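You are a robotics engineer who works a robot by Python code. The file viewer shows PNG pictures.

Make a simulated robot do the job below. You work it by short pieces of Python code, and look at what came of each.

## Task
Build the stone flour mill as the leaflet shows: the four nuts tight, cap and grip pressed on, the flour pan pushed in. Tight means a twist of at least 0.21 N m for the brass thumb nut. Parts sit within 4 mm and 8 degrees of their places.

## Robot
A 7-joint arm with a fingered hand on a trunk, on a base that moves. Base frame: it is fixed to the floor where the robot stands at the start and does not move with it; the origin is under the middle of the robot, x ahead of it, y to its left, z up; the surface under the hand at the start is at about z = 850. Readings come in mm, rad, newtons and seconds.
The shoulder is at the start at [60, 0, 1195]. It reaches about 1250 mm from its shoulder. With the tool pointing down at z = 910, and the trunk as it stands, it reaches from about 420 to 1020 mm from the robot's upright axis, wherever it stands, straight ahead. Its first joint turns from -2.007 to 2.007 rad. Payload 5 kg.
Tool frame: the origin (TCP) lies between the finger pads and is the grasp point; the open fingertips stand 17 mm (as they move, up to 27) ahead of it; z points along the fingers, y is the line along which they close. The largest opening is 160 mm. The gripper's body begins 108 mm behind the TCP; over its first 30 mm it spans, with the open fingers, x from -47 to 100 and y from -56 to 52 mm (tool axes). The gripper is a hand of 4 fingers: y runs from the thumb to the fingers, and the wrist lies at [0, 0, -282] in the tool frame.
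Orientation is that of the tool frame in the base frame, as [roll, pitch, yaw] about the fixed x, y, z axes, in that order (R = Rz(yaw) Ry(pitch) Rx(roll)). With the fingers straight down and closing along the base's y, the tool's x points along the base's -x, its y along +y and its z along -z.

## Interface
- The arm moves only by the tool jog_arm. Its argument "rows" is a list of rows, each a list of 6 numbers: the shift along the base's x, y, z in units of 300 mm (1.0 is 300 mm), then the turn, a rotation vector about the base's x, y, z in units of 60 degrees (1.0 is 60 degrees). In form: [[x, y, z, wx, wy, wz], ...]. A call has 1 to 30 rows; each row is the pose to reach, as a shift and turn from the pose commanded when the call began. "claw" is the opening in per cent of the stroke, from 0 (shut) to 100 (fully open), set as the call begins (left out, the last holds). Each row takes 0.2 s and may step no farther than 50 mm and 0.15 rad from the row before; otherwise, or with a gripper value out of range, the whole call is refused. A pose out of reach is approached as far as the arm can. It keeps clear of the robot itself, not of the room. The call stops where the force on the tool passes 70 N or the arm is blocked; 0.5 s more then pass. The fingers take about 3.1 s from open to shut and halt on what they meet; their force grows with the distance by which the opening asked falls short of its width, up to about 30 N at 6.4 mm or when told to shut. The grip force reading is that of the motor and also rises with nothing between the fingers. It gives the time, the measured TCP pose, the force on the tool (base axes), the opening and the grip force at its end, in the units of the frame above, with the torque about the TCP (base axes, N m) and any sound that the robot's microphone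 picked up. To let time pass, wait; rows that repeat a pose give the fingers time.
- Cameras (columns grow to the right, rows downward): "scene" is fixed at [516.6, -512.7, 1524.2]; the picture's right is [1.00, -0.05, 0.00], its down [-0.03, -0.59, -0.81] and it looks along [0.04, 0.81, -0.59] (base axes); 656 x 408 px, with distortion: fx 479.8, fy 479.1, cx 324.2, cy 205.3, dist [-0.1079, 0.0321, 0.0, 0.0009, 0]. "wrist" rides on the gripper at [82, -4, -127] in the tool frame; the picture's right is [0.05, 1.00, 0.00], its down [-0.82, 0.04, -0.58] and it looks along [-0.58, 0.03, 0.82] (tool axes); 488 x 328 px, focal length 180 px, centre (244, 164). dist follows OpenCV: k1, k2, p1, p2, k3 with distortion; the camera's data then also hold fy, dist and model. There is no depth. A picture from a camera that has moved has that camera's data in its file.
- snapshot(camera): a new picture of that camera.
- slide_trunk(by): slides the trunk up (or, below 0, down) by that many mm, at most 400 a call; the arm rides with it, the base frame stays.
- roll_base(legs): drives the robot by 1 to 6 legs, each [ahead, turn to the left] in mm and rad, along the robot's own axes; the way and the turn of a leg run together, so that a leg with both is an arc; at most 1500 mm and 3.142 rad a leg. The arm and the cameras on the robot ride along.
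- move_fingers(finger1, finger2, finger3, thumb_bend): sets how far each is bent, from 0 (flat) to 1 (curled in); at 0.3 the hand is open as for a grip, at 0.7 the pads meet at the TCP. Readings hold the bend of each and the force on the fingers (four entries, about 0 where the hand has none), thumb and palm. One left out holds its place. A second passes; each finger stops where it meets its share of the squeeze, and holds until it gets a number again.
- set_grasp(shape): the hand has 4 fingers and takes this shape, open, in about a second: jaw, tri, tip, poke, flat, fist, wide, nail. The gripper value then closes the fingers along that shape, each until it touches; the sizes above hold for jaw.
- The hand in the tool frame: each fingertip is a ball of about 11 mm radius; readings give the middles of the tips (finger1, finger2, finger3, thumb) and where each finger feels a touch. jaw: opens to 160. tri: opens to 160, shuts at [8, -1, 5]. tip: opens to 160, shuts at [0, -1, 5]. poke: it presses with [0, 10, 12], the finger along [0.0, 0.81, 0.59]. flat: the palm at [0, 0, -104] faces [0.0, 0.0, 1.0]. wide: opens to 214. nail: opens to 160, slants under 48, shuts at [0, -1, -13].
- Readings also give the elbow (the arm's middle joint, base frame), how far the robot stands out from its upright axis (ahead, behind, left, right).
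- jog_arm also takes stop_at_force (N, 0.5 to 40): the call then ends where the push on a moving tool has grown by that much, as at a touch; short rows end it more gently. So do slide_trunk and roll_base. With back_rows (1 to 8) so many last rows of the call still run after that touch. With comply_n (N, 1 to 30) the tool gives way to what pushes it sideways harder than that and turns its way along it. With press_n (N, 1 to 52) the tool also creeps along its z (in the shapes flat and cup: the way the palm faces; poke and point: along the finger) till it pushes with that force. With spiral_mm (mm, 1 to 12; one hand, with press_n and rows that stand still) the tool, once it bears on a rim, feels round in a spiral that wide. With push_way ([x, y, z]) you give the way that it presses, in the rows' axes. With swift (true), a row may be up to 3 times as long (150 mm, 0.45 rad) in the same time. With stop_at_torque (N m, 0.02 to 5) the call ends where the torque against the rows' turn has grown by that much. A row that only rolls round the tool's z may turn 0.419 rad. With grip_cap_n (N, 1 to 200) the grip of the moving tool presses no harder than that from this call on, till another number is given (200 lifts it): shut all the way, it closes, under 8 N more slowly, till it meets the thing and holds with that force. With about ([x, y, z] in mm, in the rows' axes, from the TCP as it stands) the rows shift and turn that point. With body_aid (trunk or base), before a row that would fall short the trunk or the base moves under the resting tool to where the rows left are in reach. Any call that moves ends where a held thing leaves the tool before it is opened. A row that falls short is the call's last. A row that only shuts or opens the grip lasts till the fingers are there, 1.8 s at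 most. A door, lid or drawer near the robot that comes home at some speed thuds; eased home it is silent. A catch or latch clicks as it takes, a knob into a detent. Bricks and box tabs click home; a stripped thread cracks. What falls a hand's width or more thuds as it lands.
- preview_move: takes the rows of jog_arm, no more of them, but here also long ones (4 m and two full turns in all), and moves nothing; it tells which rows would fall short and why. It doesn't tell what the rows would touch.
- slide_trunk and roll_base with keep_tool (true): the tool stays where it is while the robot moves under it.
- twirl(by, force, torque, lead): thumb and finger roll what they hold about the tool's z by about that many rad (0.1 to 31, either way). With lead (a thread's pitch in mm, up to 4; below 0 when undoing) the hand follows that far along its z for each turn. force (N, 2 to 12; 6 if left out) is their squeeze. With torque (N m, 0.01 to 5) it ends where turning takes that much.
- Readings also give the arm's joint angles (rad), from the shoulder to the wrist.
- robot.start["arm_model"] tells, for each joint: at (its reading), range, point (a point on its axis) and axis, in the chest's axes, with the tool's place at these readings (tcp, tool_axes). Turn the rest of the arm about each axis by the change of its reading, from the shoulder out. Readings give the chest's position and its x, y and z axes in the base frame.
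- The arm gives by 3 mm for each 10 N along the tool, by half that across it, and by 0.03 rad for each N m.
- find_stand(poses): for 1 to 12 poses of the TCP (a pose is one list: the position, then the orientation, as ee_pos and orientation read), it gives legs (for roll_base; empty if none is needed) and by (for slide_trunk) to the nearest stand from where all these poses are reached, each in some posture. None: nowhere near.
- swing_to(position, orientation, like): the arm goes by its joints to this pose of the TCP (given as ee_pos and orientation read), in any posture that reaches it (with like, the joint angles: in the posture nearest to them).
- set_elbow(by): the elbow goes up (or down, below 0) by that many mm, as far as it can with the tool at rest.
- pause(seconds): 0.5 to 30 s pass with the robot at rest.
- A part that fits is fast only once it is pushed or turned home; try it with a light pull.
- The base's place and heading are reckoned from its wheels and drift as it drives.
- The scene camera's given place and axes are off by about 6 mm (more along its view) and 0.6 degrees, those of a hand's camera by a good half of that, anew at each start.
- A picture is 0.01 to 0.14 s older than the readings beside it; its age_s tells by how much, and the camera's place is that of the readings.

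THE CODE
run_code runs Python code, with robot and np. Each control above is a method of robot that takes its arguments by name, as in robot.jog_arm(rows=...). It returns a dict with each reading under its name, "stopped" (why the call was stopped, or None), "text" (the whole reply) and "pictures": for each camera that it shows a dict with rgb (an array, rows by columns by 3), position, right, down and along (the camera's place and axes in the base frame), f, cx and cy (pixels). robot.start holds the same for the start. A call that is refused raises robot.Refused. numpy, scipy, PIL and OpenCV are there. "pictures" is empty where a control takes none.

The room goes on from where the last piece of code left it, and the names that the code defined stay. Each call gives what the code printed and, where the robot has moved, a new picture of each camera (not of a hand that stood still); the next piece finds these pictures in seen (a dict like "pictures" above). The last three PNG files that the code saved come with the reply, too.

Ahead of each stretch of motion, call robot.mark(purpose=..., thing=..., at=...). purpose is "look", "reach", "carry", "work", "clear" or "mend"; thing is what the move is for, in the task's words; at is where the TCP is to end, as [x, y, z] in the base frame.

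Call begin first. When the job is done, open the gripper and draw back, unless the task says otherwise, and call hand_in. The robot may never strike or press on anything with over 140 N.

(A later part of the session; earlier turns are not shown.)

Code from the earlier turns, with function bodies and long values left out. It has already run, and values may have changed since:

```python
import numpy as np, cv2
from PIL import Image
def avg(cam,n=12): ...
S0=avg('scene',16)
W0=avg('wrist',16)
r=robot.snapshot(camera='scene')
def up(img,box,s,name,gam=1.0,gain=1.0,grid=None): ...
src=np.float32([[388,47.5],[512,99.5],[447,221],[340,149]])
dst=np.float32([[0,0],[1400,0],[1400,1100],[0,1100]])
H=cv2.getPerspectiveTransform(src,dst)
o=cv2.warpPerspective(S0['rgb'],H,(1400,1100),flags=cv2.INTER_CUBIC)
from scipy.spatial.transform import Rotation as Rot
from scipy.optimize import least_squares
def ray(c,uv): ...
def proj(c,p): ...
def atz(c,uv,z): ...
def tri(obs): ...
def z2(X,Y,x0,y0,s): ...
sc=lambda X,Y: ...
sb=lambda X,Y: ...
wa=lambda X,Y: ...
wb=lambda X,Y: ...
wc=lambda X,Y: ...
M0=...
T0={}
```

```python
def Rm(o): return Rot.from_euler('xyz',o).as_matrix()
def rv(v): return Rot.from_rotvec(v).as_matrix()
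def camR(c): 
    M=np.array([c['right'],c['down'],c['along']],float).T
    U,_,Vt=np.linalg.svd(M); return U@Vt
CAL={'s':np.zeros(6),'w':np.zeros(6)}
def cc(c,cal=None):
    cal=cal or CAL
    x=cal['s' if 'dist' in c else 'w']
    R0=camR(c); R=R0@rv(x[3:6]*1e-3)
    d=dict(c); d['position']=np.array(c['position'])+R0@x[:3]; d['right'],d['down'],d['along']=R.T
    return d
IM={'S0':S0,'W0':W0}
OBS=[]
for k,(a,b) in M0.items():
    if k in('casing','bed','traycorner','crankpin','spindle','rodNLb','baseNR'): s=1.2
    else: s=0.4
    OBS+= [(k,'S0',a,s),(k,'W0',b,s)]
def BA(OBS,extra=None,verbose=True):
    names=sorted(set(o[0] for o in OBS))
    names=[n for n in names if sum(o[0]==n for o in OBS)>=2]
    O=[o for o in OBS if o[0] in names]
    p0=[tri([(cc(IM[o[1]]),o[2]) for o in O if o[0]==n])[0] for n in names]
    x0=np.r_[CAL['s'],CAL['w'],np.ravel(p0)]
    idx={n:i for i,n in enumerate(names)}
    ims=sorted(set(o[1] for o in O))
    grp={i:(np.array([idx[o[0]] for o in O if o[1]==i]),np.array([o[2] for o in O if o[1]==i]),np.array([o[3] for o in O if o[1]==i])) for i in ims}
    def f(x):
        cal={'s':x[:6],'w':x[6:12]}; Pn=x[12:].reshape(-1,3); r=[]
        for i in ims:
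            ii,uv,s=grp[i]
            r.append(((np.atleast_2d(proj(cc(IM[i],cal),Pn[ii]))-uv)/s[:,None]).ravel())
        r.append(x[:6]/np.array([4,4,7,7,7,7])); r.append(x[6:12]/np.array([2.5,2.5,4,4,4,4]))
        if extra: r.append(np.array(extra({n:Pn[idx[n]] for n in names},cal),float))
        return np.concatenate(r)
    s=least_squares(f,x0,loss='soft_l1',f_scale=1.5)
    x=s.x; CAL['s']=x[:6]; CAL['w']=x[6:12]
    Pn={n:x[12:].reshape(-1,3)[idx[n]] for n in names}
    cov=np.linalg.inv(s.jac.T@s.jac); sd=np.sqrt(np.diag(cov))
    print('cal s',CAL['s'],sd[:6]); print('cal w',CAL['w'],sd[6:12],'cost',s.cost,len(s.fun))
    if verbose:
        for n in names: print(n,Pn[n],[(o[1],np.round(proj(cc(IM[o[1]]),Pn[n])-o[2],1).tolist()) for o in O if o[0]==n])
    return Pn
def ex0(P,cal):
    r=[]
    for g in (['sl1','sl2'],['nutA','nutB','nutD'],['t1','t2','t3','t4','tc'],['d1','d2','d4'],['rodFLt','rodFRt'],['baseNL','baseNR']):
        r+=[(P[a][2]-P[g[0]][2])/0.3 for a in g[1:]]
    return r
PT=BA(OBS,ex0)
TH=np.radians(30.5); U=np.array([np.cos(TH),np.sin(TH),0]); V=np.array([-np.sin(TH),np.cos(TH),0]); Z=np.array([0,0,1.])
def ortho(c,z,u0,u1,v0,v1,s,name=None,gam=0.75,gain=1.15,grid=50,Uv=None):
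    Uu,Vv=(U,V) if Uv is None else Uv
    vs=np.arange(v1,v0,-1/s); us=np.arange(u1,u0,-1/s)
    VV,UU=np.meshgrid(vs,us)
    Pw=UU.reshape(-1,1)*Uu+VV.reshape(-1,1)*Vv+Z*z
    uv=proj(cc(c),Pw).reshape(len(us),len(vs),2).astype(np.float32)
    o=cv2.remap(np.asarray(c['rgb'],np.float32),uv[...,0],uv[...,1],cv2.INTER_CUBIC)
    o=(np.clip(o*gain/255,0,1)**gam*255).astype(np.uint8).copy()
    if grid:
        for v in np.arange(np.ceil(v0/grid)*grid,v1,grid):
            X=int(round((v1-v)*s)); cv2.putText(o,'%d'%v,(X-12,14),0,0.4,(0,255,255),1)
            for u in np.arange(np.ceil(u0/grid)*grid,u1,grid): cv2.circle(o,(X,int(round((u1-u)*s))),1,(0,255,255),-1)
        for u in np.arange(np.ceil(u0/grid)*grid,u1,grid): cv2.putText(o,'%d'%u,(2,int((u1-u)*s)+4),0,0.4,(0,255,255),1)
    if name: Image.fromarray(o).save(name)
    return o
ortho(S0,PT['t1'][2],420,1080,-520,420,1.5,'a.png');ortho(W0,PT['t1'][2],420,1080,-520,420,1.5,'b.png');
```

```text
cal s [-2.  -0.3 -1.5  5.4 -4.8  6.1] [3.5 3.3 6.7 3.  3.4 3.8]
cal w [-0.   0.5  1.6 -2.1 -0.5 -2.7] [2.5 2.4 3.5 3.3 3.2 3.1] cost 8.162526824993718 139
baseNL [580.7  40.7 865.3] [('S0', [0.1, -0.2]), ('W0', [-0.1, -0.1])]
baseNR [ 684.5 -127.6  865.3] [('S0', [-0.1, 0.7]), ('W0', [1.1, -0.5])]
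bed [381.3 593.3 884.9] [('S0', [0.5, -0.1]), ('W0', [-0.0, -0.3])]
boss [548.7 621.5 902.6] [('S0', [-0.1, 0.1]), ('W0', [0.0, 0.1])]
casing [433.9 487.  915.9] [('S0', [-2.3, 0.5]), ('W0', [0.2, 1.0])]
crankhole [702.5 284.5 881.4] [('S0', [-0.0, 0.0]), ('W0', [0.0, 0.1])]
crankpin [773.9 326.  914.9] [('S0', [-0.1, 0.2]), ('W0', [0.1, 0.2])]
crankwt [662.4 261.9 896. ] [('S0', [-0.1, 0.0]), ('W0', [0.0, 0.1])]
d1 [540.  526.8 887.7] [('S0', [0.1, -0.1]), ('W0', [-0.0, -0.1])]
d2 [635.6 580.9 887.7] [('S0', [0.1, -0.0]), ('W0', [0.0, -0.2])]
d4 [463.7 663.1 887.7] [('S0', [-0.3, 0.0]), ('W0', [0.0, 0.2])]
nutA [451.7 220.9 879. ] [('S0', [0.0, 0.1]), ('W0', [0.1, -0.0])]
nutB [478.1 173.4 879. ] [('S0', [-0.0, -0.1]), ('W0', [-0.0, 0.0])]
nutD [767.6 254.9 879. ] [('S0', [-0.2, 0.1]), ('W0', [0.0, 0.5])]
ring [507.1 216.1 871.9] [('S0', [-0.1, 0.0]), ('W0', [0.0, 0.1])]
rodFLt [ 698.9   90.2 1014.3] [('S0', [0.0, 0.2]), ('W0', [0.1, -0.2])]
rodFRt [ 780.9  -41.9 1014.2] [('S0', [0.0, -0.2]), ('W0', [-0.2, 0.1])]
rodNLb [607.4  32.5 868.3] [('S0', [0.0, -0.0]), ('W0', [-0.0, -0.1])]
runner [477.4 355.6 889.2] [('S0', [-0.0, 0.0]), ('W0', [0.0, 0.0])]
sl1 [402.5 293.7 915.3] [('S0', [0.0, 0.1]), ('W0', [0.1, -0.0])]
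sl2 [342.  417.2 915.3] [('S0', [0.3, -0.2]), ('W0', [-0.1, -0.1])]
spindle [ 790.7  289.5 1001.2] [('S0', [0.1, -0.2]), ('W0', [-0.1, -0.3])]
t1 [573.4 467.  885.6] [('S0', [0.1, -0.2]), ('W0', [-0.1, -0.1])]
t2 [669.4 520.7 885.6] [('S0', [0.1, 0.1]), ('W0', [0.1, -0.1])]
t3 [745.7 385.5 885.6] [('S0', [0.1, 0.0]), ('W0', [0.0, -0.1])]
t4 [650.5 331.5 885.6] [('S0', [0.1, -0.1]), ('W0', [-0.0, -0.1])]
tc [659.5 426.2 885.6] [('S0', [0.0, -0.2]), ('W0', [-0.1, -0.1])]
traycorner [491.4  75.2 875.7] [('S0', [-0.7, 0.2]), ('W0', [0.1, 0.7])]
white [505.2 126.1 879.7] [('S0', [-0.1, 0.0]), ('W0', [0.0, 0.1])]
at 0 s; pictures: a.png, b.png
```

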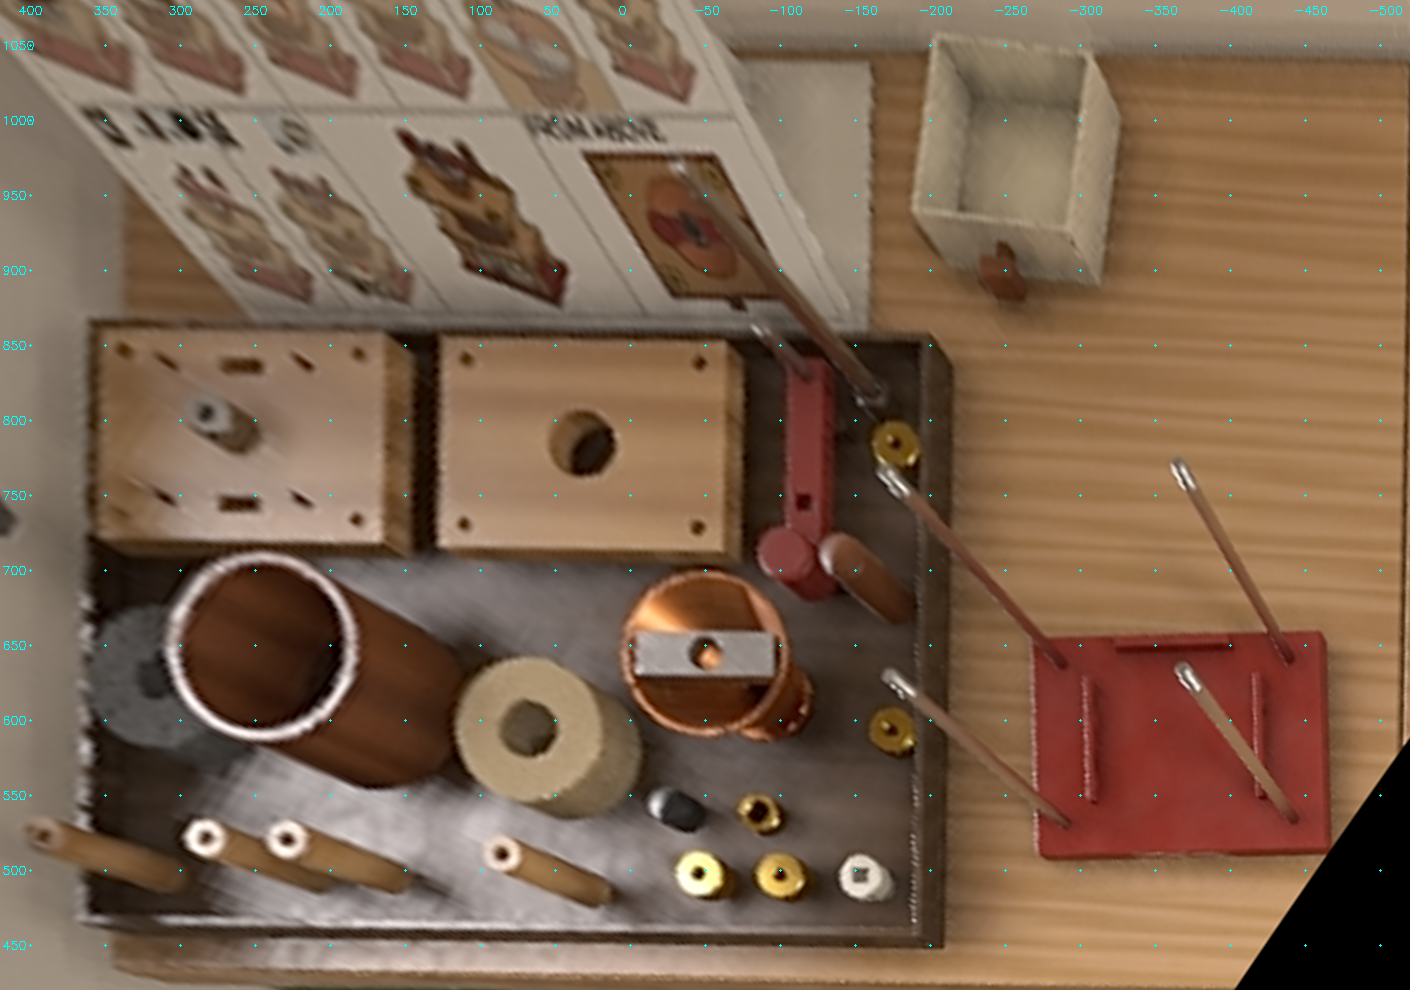

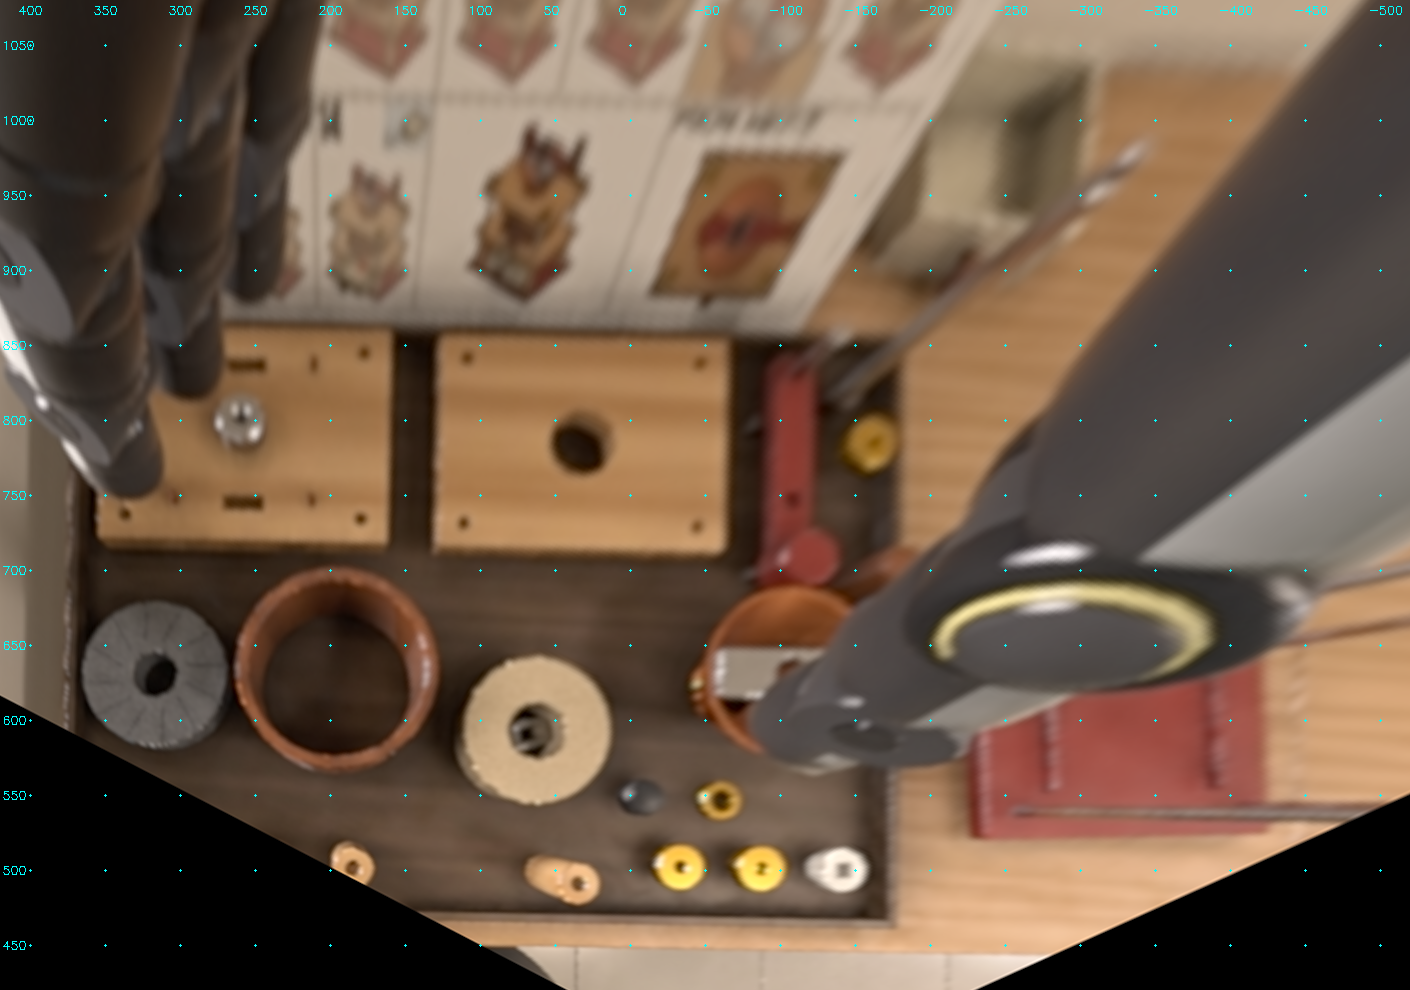

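```python
from scipy.spatial.transform import Slerp
ST={'r':robot.start}
def upd(r,pr=True):
    ST['r']=r
    if pr: show(r)
    return r
def pos(): return np.array(ST['r']['ee_pos'],float)
def ori(): return Rm(ST['r']['orientation'])
def RT(yaw=0,tilt=0,roll=0):
    # yaw: deg about base z from the start posture; tilt: deg about tool y (+ = body leans to the camera side)
    return rv([0,0,np.radians(yaw)])@np.diag([-1.,1,-1])@rv([0,-np.radians(tilt),0])@rv([np.radians(roll),0,0])
def ang(R=None):
    R=ori() if R is None else R
    e=Rot.from_matrix(R@np.diag([-1.,1,-1])).as_euler('ZYX',degrees=True); return e
def show(r):
    print('t=%.1f'%r['clock'],'pos',np.array(r['ee_pos']),'ypr',np.round(ang(Rm(r['orientation'])),2).tolist(),'F',r['wrist_force'],'T',r['ft_torque'],'w',r['grip_width'],'gf',r['grip_force'],'ff',r['finger forces'],'stop:',r['stopped'])
    std={'stopped','text','clock','ee_pos','orientation','wrist_force','ft_torque','grip_width','grip_force','shape','bend','finger forces','fingertips','joint angles','elbow','trunk travel left (down, up)','robot x, y, heading','stands out','chest position','chest axes','pictures'}
    ex={k:v for k,v in r.items() if k not in std}
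    if ex: print('   ',ex)
    tl=r['text'].strip().split('\n')
    oth=[l for l in tl if not any(l.startswith(k+':') for k in r.keys())]
    if oth: print('   >',oth)
def mkrows(wps,v=38,w=0.11,blend=40,p0=None,R0=None,minrows=2):
    p0=pos() if p0 is None else p0; R0=ori() if R0 is None else R0
    Ps=[p0];Rs=[R0]
    for p,R in wps:
        Ps.append(np.array(p,float) if p is not None else Ps[-1]); Rs.append(R if R is not None else Rs[-1])
    X=[np.r_[p-p0,Rot.from_matrix(R@R0.T).as_rotvec()*v/w] for p,R in zip(Ps,Rs)]
    nrm=lambda d:max(np.linalg.norm(d[:3]),np.linalg.norm(d[3:]))
    pts=[X[0]]
    for i in range(1,len(X)-1):
        a,b=X[i-1]-X[i],X[i+1]-X[i]; la,lb=nrm(a),nrm(b)
        bl=blend[i-1] if hasattr(blend,'__len__') else blend
        ra=min(bl,la*(0.5 if i>1 else 0.9)); rb=min(bl,lb*(0.5 if i<len(X)-2 else 0.9))
        A,B=X[i]+a/max(la,1e-6)*ra,X[i]+b/max(lb,1e-6)*rb
        for t in np.linspace(0,1,12): pts.append((1-t)**2*A+2*t*(1-t)*X[i]+t*t*B)
    pts.append(X[-1]); pts=np.array(pts)
    s=np.r_[0,np.cumsum([nrm(d)+1e-9 for d in np.diff(pts,axis=0)])]; L=s[-1]
    n=max(minrows,int(np.ceil(L/v+ (2 if L>1.2*v else 0.5))))
    k=np.arange(n)+0.5; sp=np.minimum(1,np.minimum(k,n-k)/2.0)
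    ss=np.cumsum(sp)/sp.sum()*L
    Q=np.stack([np.interp(ss,s,pts[:,j]) for j in range(6)],1)
    return np.c_[Q[:,:3]/300,Q[:,3:]*w/v/np.radians(60)].tolist()
def go(wps,v=38,w=0.11,blend=40,hold=0,pr=True,minrows=2,**kw):
    rows=mkrows(wps,v,w,blend,minrows=minrows); rows+= [rows[-1]]*hold
    assert len(rows)<=30,len(rows)
    return upd(robot.jog_arm(rows=rows,**kw),pr)
def still(n=2,pr=True,**kw): return upd(robot.jog_arm(rows=[[0]*6]*n,**kw),pr)
def grab(name,ns=4,nw=10):
    IM['S'+name]=avg('scene',ns); IM['W'+name]=avg('wrist',nw)
    for c in (IM['S'+name],IM['W'+name]): c['tcp']=pos(); c['R']=ori(); c['tips']=np.array(ST['r']['fingertips'])
    return IM['S'+name],IM['W'+name]
for c in (S0,W0): c['tcp']=pos(); c['R']=ori(); c['tips']=np.array(ST['r']['fingertips'])
robot.mark(purpose='reach',thing='first wooden sleeve',at=[402,294,912])
r=upd(robot.set_grasp(shape='tip')); print(r['text'])
S1,W1=grab('1')
up(S1['rgb'],(200,0,340,150),7,'a.png',0.6,1.2,20);up(W1['rgb'],(0,0,488,328),3,'b.png',0.7,1.1,50);
```

```text
t=0.9 pos [ 451.9  450.5 1091.9] ypr [0.03, 0.06, 0.03] F [-0.8, -1.0, -0.4] T [-0.01, 0.0, -0.04] w 160.0 gf 0.1 ff [0.1, 0.0, 0.0, 0.0, 0.0, 0.1] stop: None
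clock: 0.9
ee_pos: [451.9, 450.5, 1091.9]
orientation: [3.141, -0.001, -3.141]
wrist_force: [-0.8, -1.0, -0.4]
ft_torque: [-0.01, 0.0, -0.04]
grip_width: 160.0
grip_force: 0.1
shape: tip
bend: [0.01, 0.3, 0.01, 0.25]
finger forces: [0.1, 0.0, 0.0, 0.0, 0.0, 0.1]
fingertips: [[30.1, 123.8, -13.4], [0.0, 90.2, 7.6], [-30.7, 124.0, -13.7], [-0.4, -92.9, 4.3]]
joint angles: [-0.539, 0.396, 0.389, 1.916, -0.194, 0.866, -0.545]
elbow: [250.5, 132.5, 1638.2]
trunk travel left (down, up): [-550.0, 440.0]
robot x, y, heading: [-3.8, -1.0, -0.002]
stands out: [517.0, 310.0, 590.0, 350.0]
chest position: [0.4, 1.4, 1194.2]
chest axes: [[1.0, 0.0, -0.0001], [0.0, 1.0, -0.0002], [0.0001, 0.0002, 1.0]]
at 1 s; pictures: scene, wrist, a.png, b.png
```

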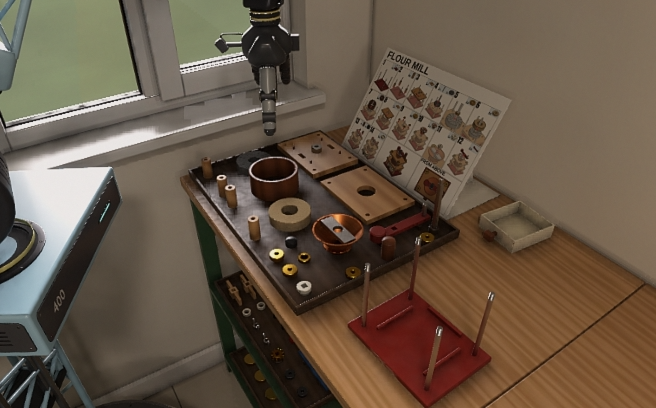

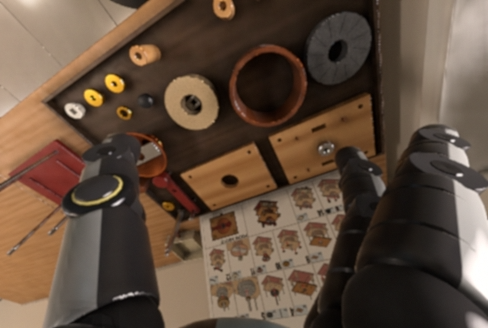

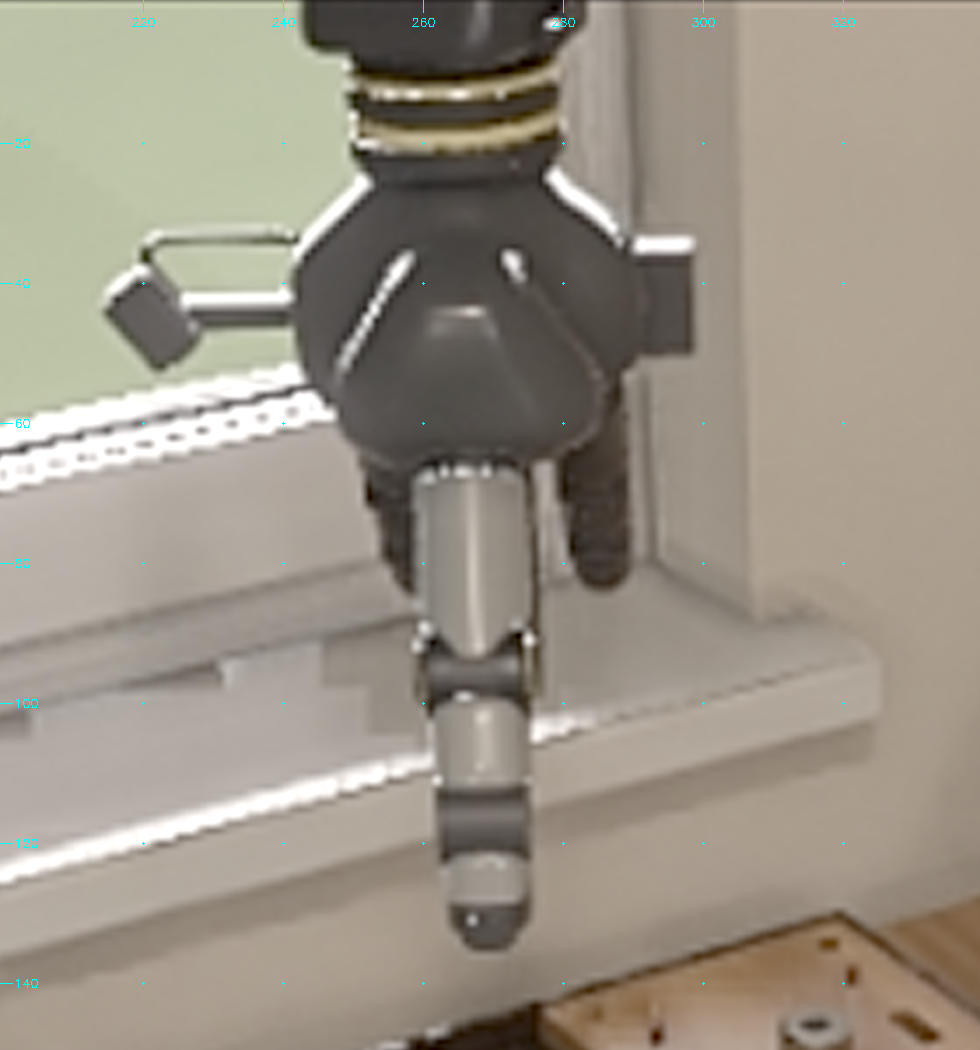

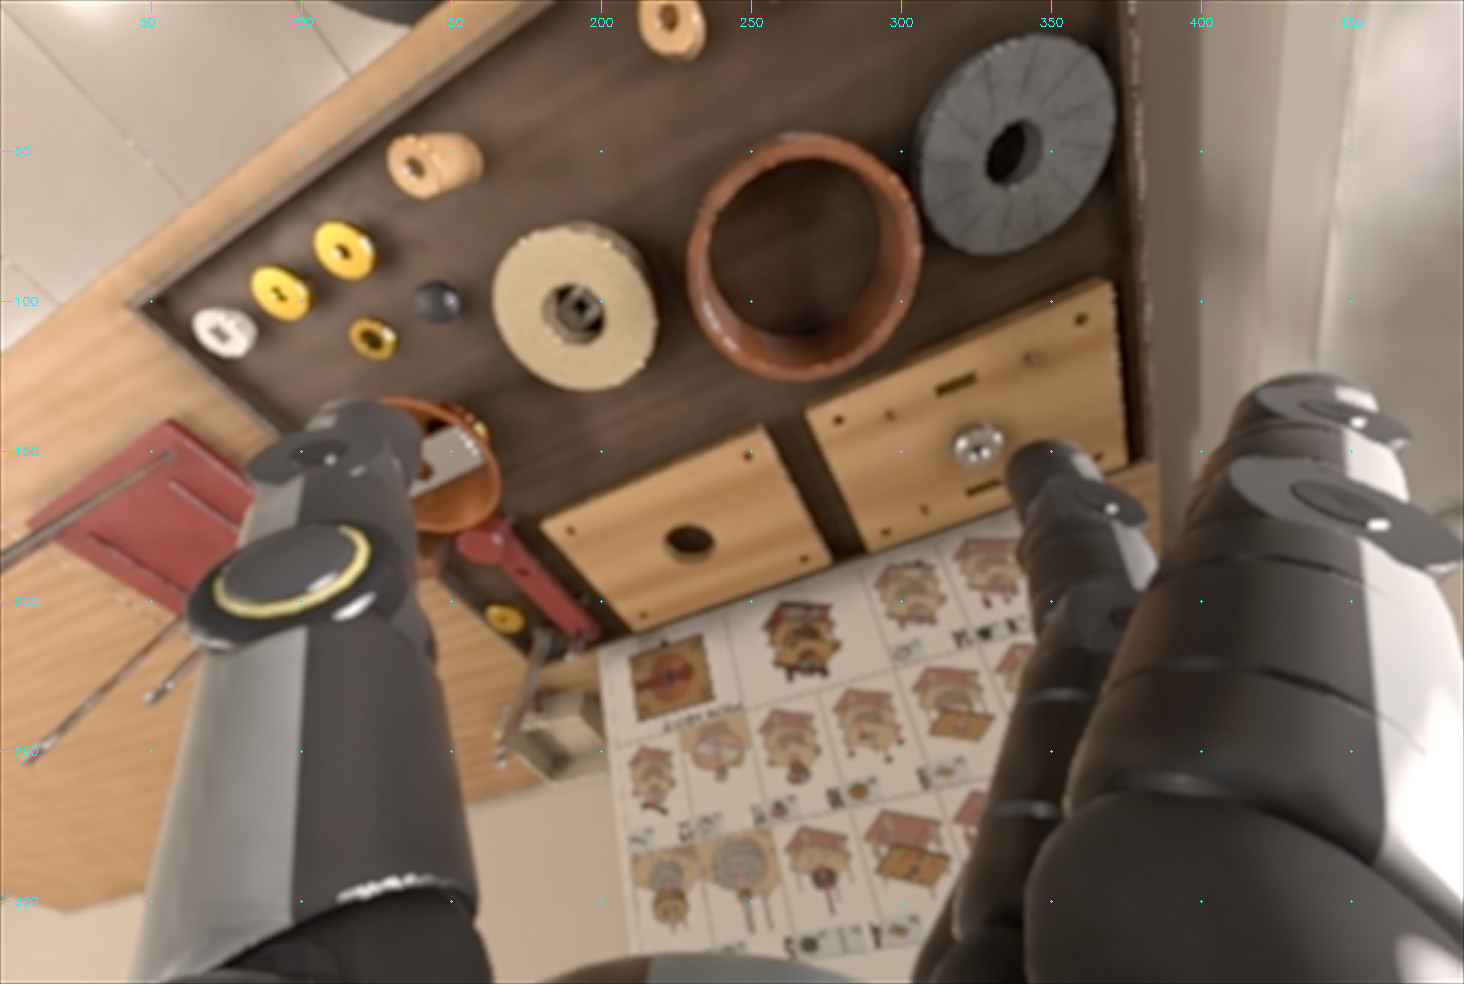

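```python
TH=np.radians(29.5); U=np.array([np.cos(TH),np.sin(TH),0]); V=np.array([-np.sin(TH),np.cos(TH),0])
uvz=lambda p:np.array([p@U,p@V,p[2]]); xyz=lambda u,v,z:u*U+v*V+z*Z
def lineint(c1,a,c2,b):
    o1,d1=ray(cc(c1),a);o2,d2=ray(cc(c2),b)
    n=np.cross(d2,U); t=((o2-o1)@n)/(d1@n); return uvz(o1+t*d1)
for wpx in [(400,50),(424,50),(440,20)]:
    print(wpx,[lineint(S0,s,W0,wpx) for s in [(325,93),(325,101),(100,151)]])
# leaflet corners (scene) on plane guesses
print('leaf bottom',uvz(atz(cc(S0),(447,221),855)),uvz(atz(cc(S0),(499,194),853)))
for n,a,b in [('leafFAc',(426.0,166.5),(232.5,211)),('leaf5',(454.5,120),(248,290))]:
    p,e=tri([(cc(S0),a),(cc(W0),b)]); print(n,uvz(p),e)
for n,a in [('sl1',sc(365,492)),('sl2',sc(251,337)),('sl3',sc(208,287)),('sl4',sc(129,196))]:
    p=atz(cc(S0),a,915.3); PT[n]=p; print(n,p,uvz(p))
for n in PT: print(n,uvz(PT[n]),end='; ')
up(S0['rgb'],(0,0,340,220),4,'a.png',0.8,1.1,20);
```

```text
(400, 50) [array([ 853.4,  333.1, 1016. ]), array([867.1, 354.9, 981.5]), array([ 262.7,  327.8, 1024.5])]
(424, 50) [array([ 873.6,  364.9, 1000.4]), array([891.3, 393. , 961.8]), array([ 264.7,  357.9, 1009.8])]
(440, 20) [array([885.8, 384. , 990.9]), array([906.1, 416.2, 949.9]), array([ 265.9,  376.1, 1001. ])]
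leaf bottom [ 892.6 -121.3  855. ] [1083.  -111.5  853. ]
leafFAc [903.2  -1.5 908.5] [[-8.0, 9.9], [2.4, 11.1]]
leaf5 [ 993.9   -7.9 1038.2] [[0.2, -0.7], [-0.2, -0.8]]
sl1 [402.5 294.2 915.3] [495.2  57.9 915.3]
sl2 [341.5 416.4 915.3] [502.3 194.3 915.3]
sl3 [316.1 461.4 915.3] [502.3 245.9 915.3]
sl4 [264.7 551.5 915.3] [502.  349.7 915.3]
baseNL [ 525.4 -250.6  865.3]; baseNR [ 533.  -448.1  865.3]; bed [624.  328.6 884.9]; boss [783.7 270.7 902.6]; casing [617.4 210.2 915.9]; crankhole [751.5 -98.4 881.4]; crankpin [834.1 -97.3 914.9]; crankwt [705.5 -98.2 896. ]; d1 [729.4 192.6 887.7]; d2 [839.3 192.6 887.7]; d4 [730.1 348.8 887.7]; nutA [501.9 -30.2 879. ]; nutB [501.5 -84.5 879. ]; nutD [ 793.6 -156.2  879. ]; ring [547.8 -61.7 871.9]; rodFLt [ 652.7 -265.7 1014.3]; rodFRt [ 659.  -421.  1014.2]; rodNLb [ 544.6 -270.8  868.3]; runner [590.6  74.4 889.2]; sl1 [495.2  57.9 915.3]; sl2 [502.3 194.3 915.3]; spindle [ 830.7 -137.4 1001.2]; t1 [729.  124.1 885.6]; t2 [839.  123.6 885.6]; t3 [838.9 -31.7 885.6]; t4 [729.4 -31.8 885.6]; tc [783.9  46.2 885.6]; traycorner [ 464.7 -176.5  875.7]; white [ 501.8 -139.   879.7]; sl3 [502.3 245.9 915.3]; sl4 [502.  349.7 915.3];
at 1 s; pictures: a.png
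```

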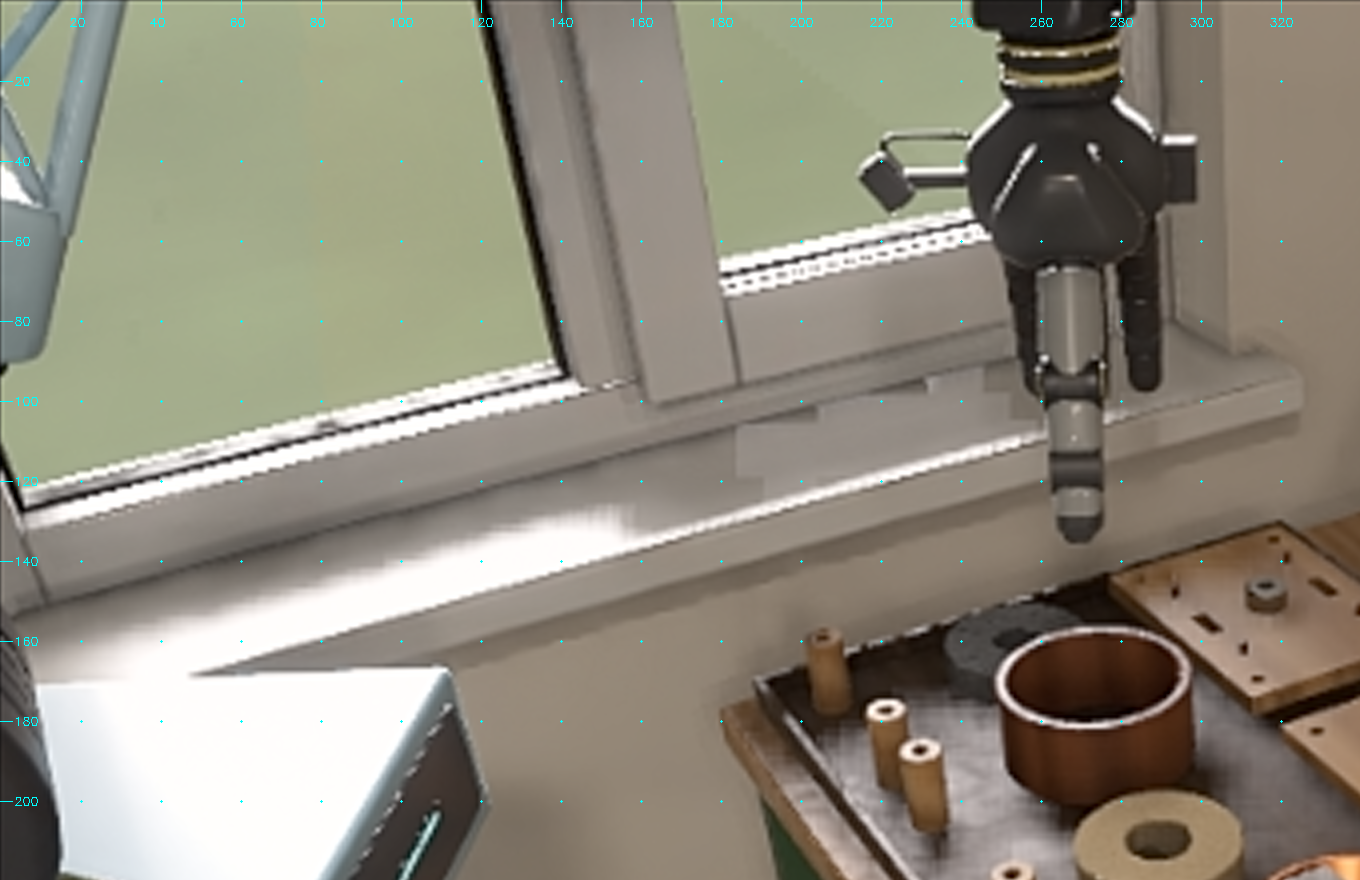

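```python
robot.mark(purpose='reach',thing='first wooden sleeve',at=[402,294,916])
r=go([([402.5,294,975],RT(55))],claw=30)
print(r['fingertips'],r['bend'],r['joint angles'])
S2,W2=grab('2')
up(S2['rgb'],(190,60,330,260),6,'a.png',0.7,1.2,20);up(W2['rgb'],(0,0,488,328),3,'b.png',0.7,1.1,50);
```

```text
t=3.6 pos [402.  294.1 975.7] ypr [54.98, -0.11, 0.09] F [-0.2, -0.1, -0.3] T [0.02, 0.01, 0.02] w 44.8 gf 0.1 ff [0.0, 0.1, 0.0, 0.0, 0.0, 0.1] stop: None
    {"joints allow a turn about the tool's z of": [5.934, -2.269]}
[[30.0, 120.1, -10.6], [0.1, 28.6, 6.1], [-30.0, 120.7, -11.9], [-0.3, -37.0, 4.4]] [0.04, 0.61, 0.04, 0.58] [-0.234, 0.389, 0.536, 2.34, -0.415, 0.496, -1.424]
at 4 s; pictures: scene, wrist, a.png, b.png
```

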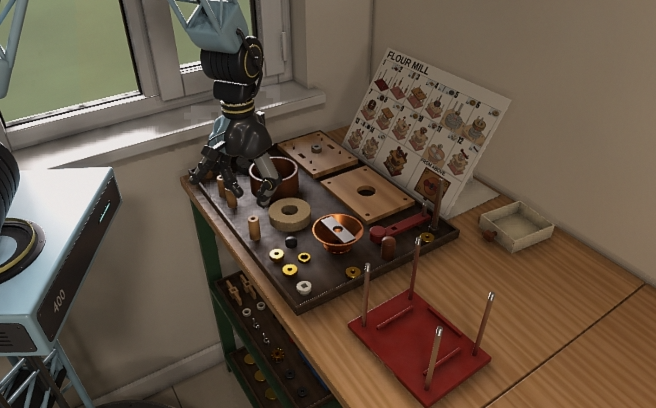

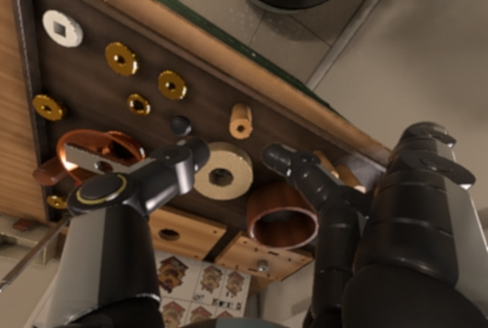

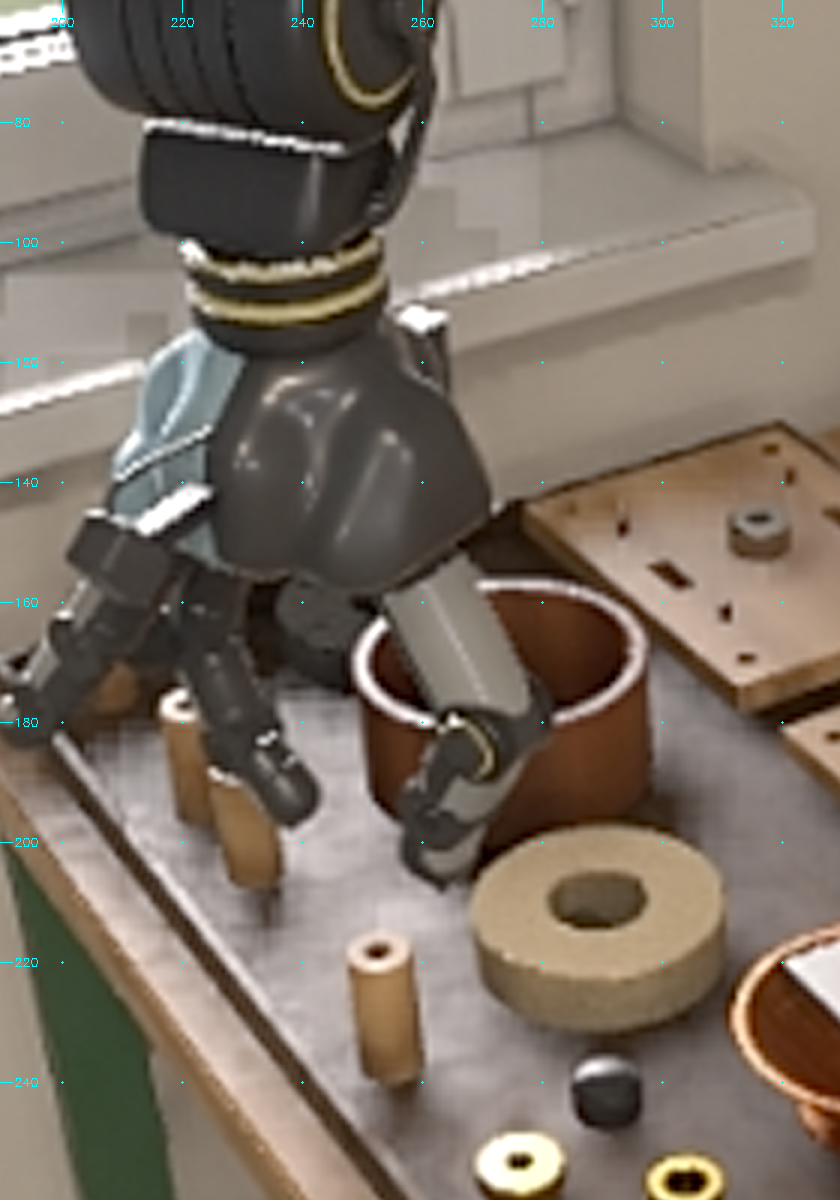

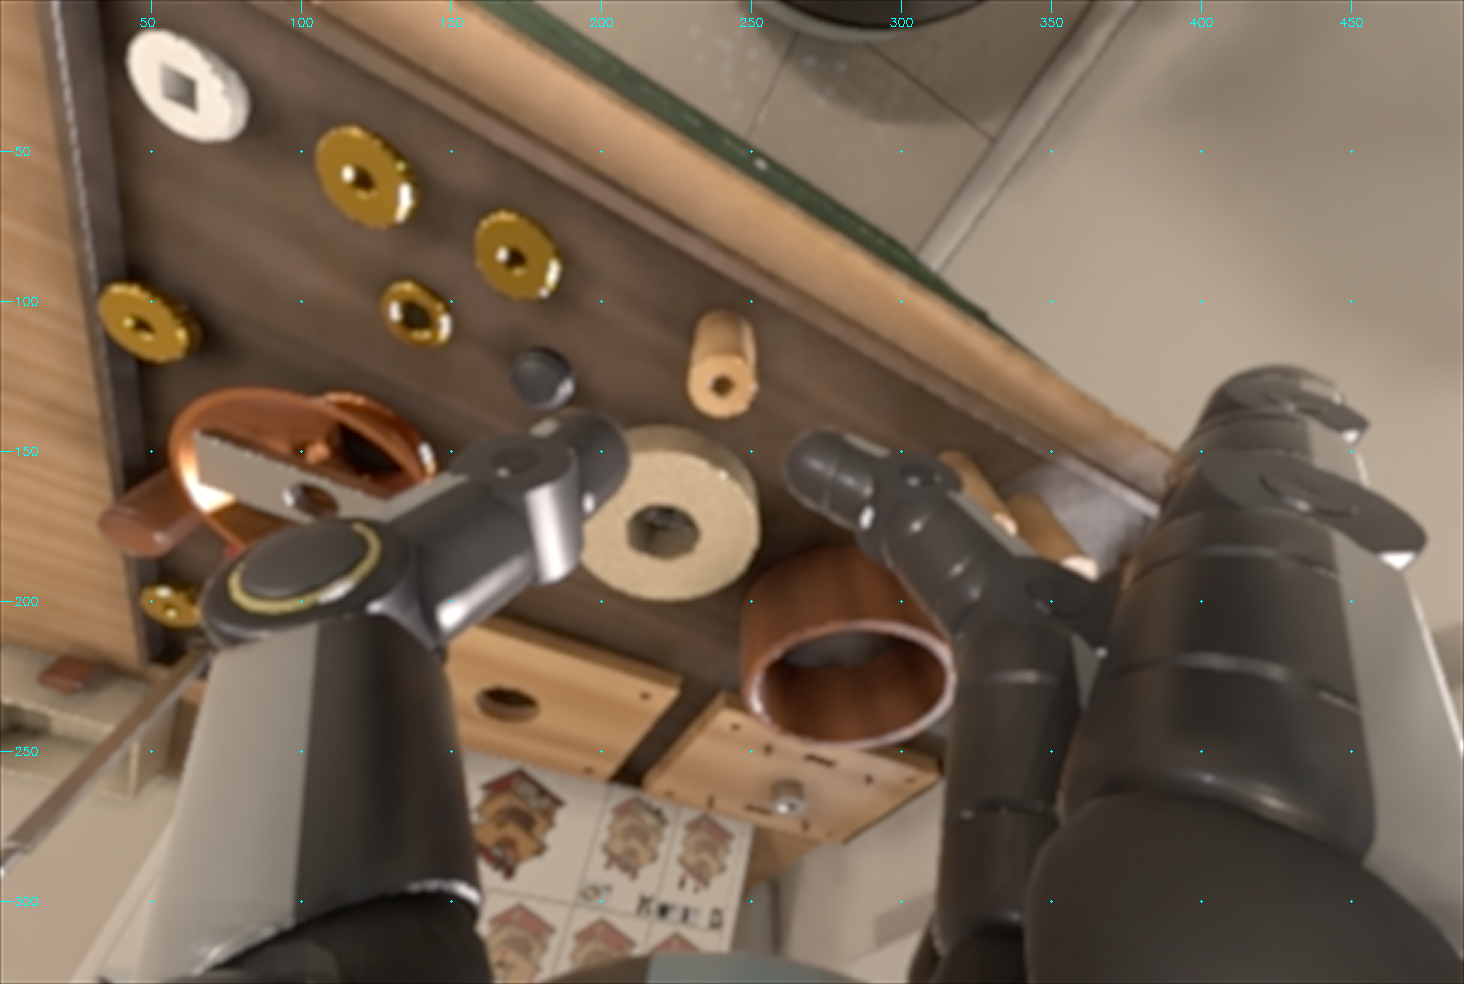

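```python
def circ(c,r,n=72,R=None):
    t=np.linspace(0,2*np.pi,n+1); P=np.c_[np.cos(t)*r,np.sin(t)*r,0*t]
    if R is not None: P=P@R.T
    return np.array(c)+P
def ball(cam,p,r=11):
    d=np.array(p)-cam['position']; L=np.linalg.norm(d); d=d/L
    a=np.cross(d,[0.3,0.5,0.8]);a/=np.linalg.norm(a);b=np.cross(d,a)
    return circ(np.array(p)-d*r*r/L,r*np.sqrt(1-(r/L)**2),R=np.c_[a,b,d])
def view(c,box,s,name,pts=None,lines=None,gam=0.75,gain=1.1,grid=10,tips=False):
    box=[int(b) for b in box]
    o=up(c['rgb'],box,s,None,gam,gain,grid).copy(); k=cc(c)
    f=lambda uv:(np.atleast_2d(uv)-np.array(box[:2]))*s+(s-1)/2
    lines=list(lines or [])
    if tips: lines+=[ball(k,c['tcp']+c['R']@t) for t in c['tips']]
    for L in lines:
        q=f(proj(k,L)); cv2.polylines(o,[(q*16).astype(np.int32)],False,(0,255,0),1,cv2.LINE_AA,4)
    for n,p in (pts or {}).items():
        if (np.array(p)-k['position'])@k['along']<10: continue
        q=f(proj(k,p))[0]
        if abs(q).max()<5000:
            cv2.drawMarker(o,(int(round(q[0])),int(round(q[1]))),(255,0,255),cv2.MARKER_CROSS,9,1); cv2.putText(o,n,(int(q[0])+8,int(q[1])-8),0,0.4,(255,0,255),1)
    if name: Image.fromarray(o).save(name)
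    return o
view(W2,(20,0,200,130),8,'a.png',PT,tips=True)
view(W2,(150,90,330,290),7,'b.png',PT,tips=True)
view(S2,(215,170,295,250),12,'c.png',PT,tips=True);
```

```text
at 4 s; pictures: a.png, b.png, c.png
```

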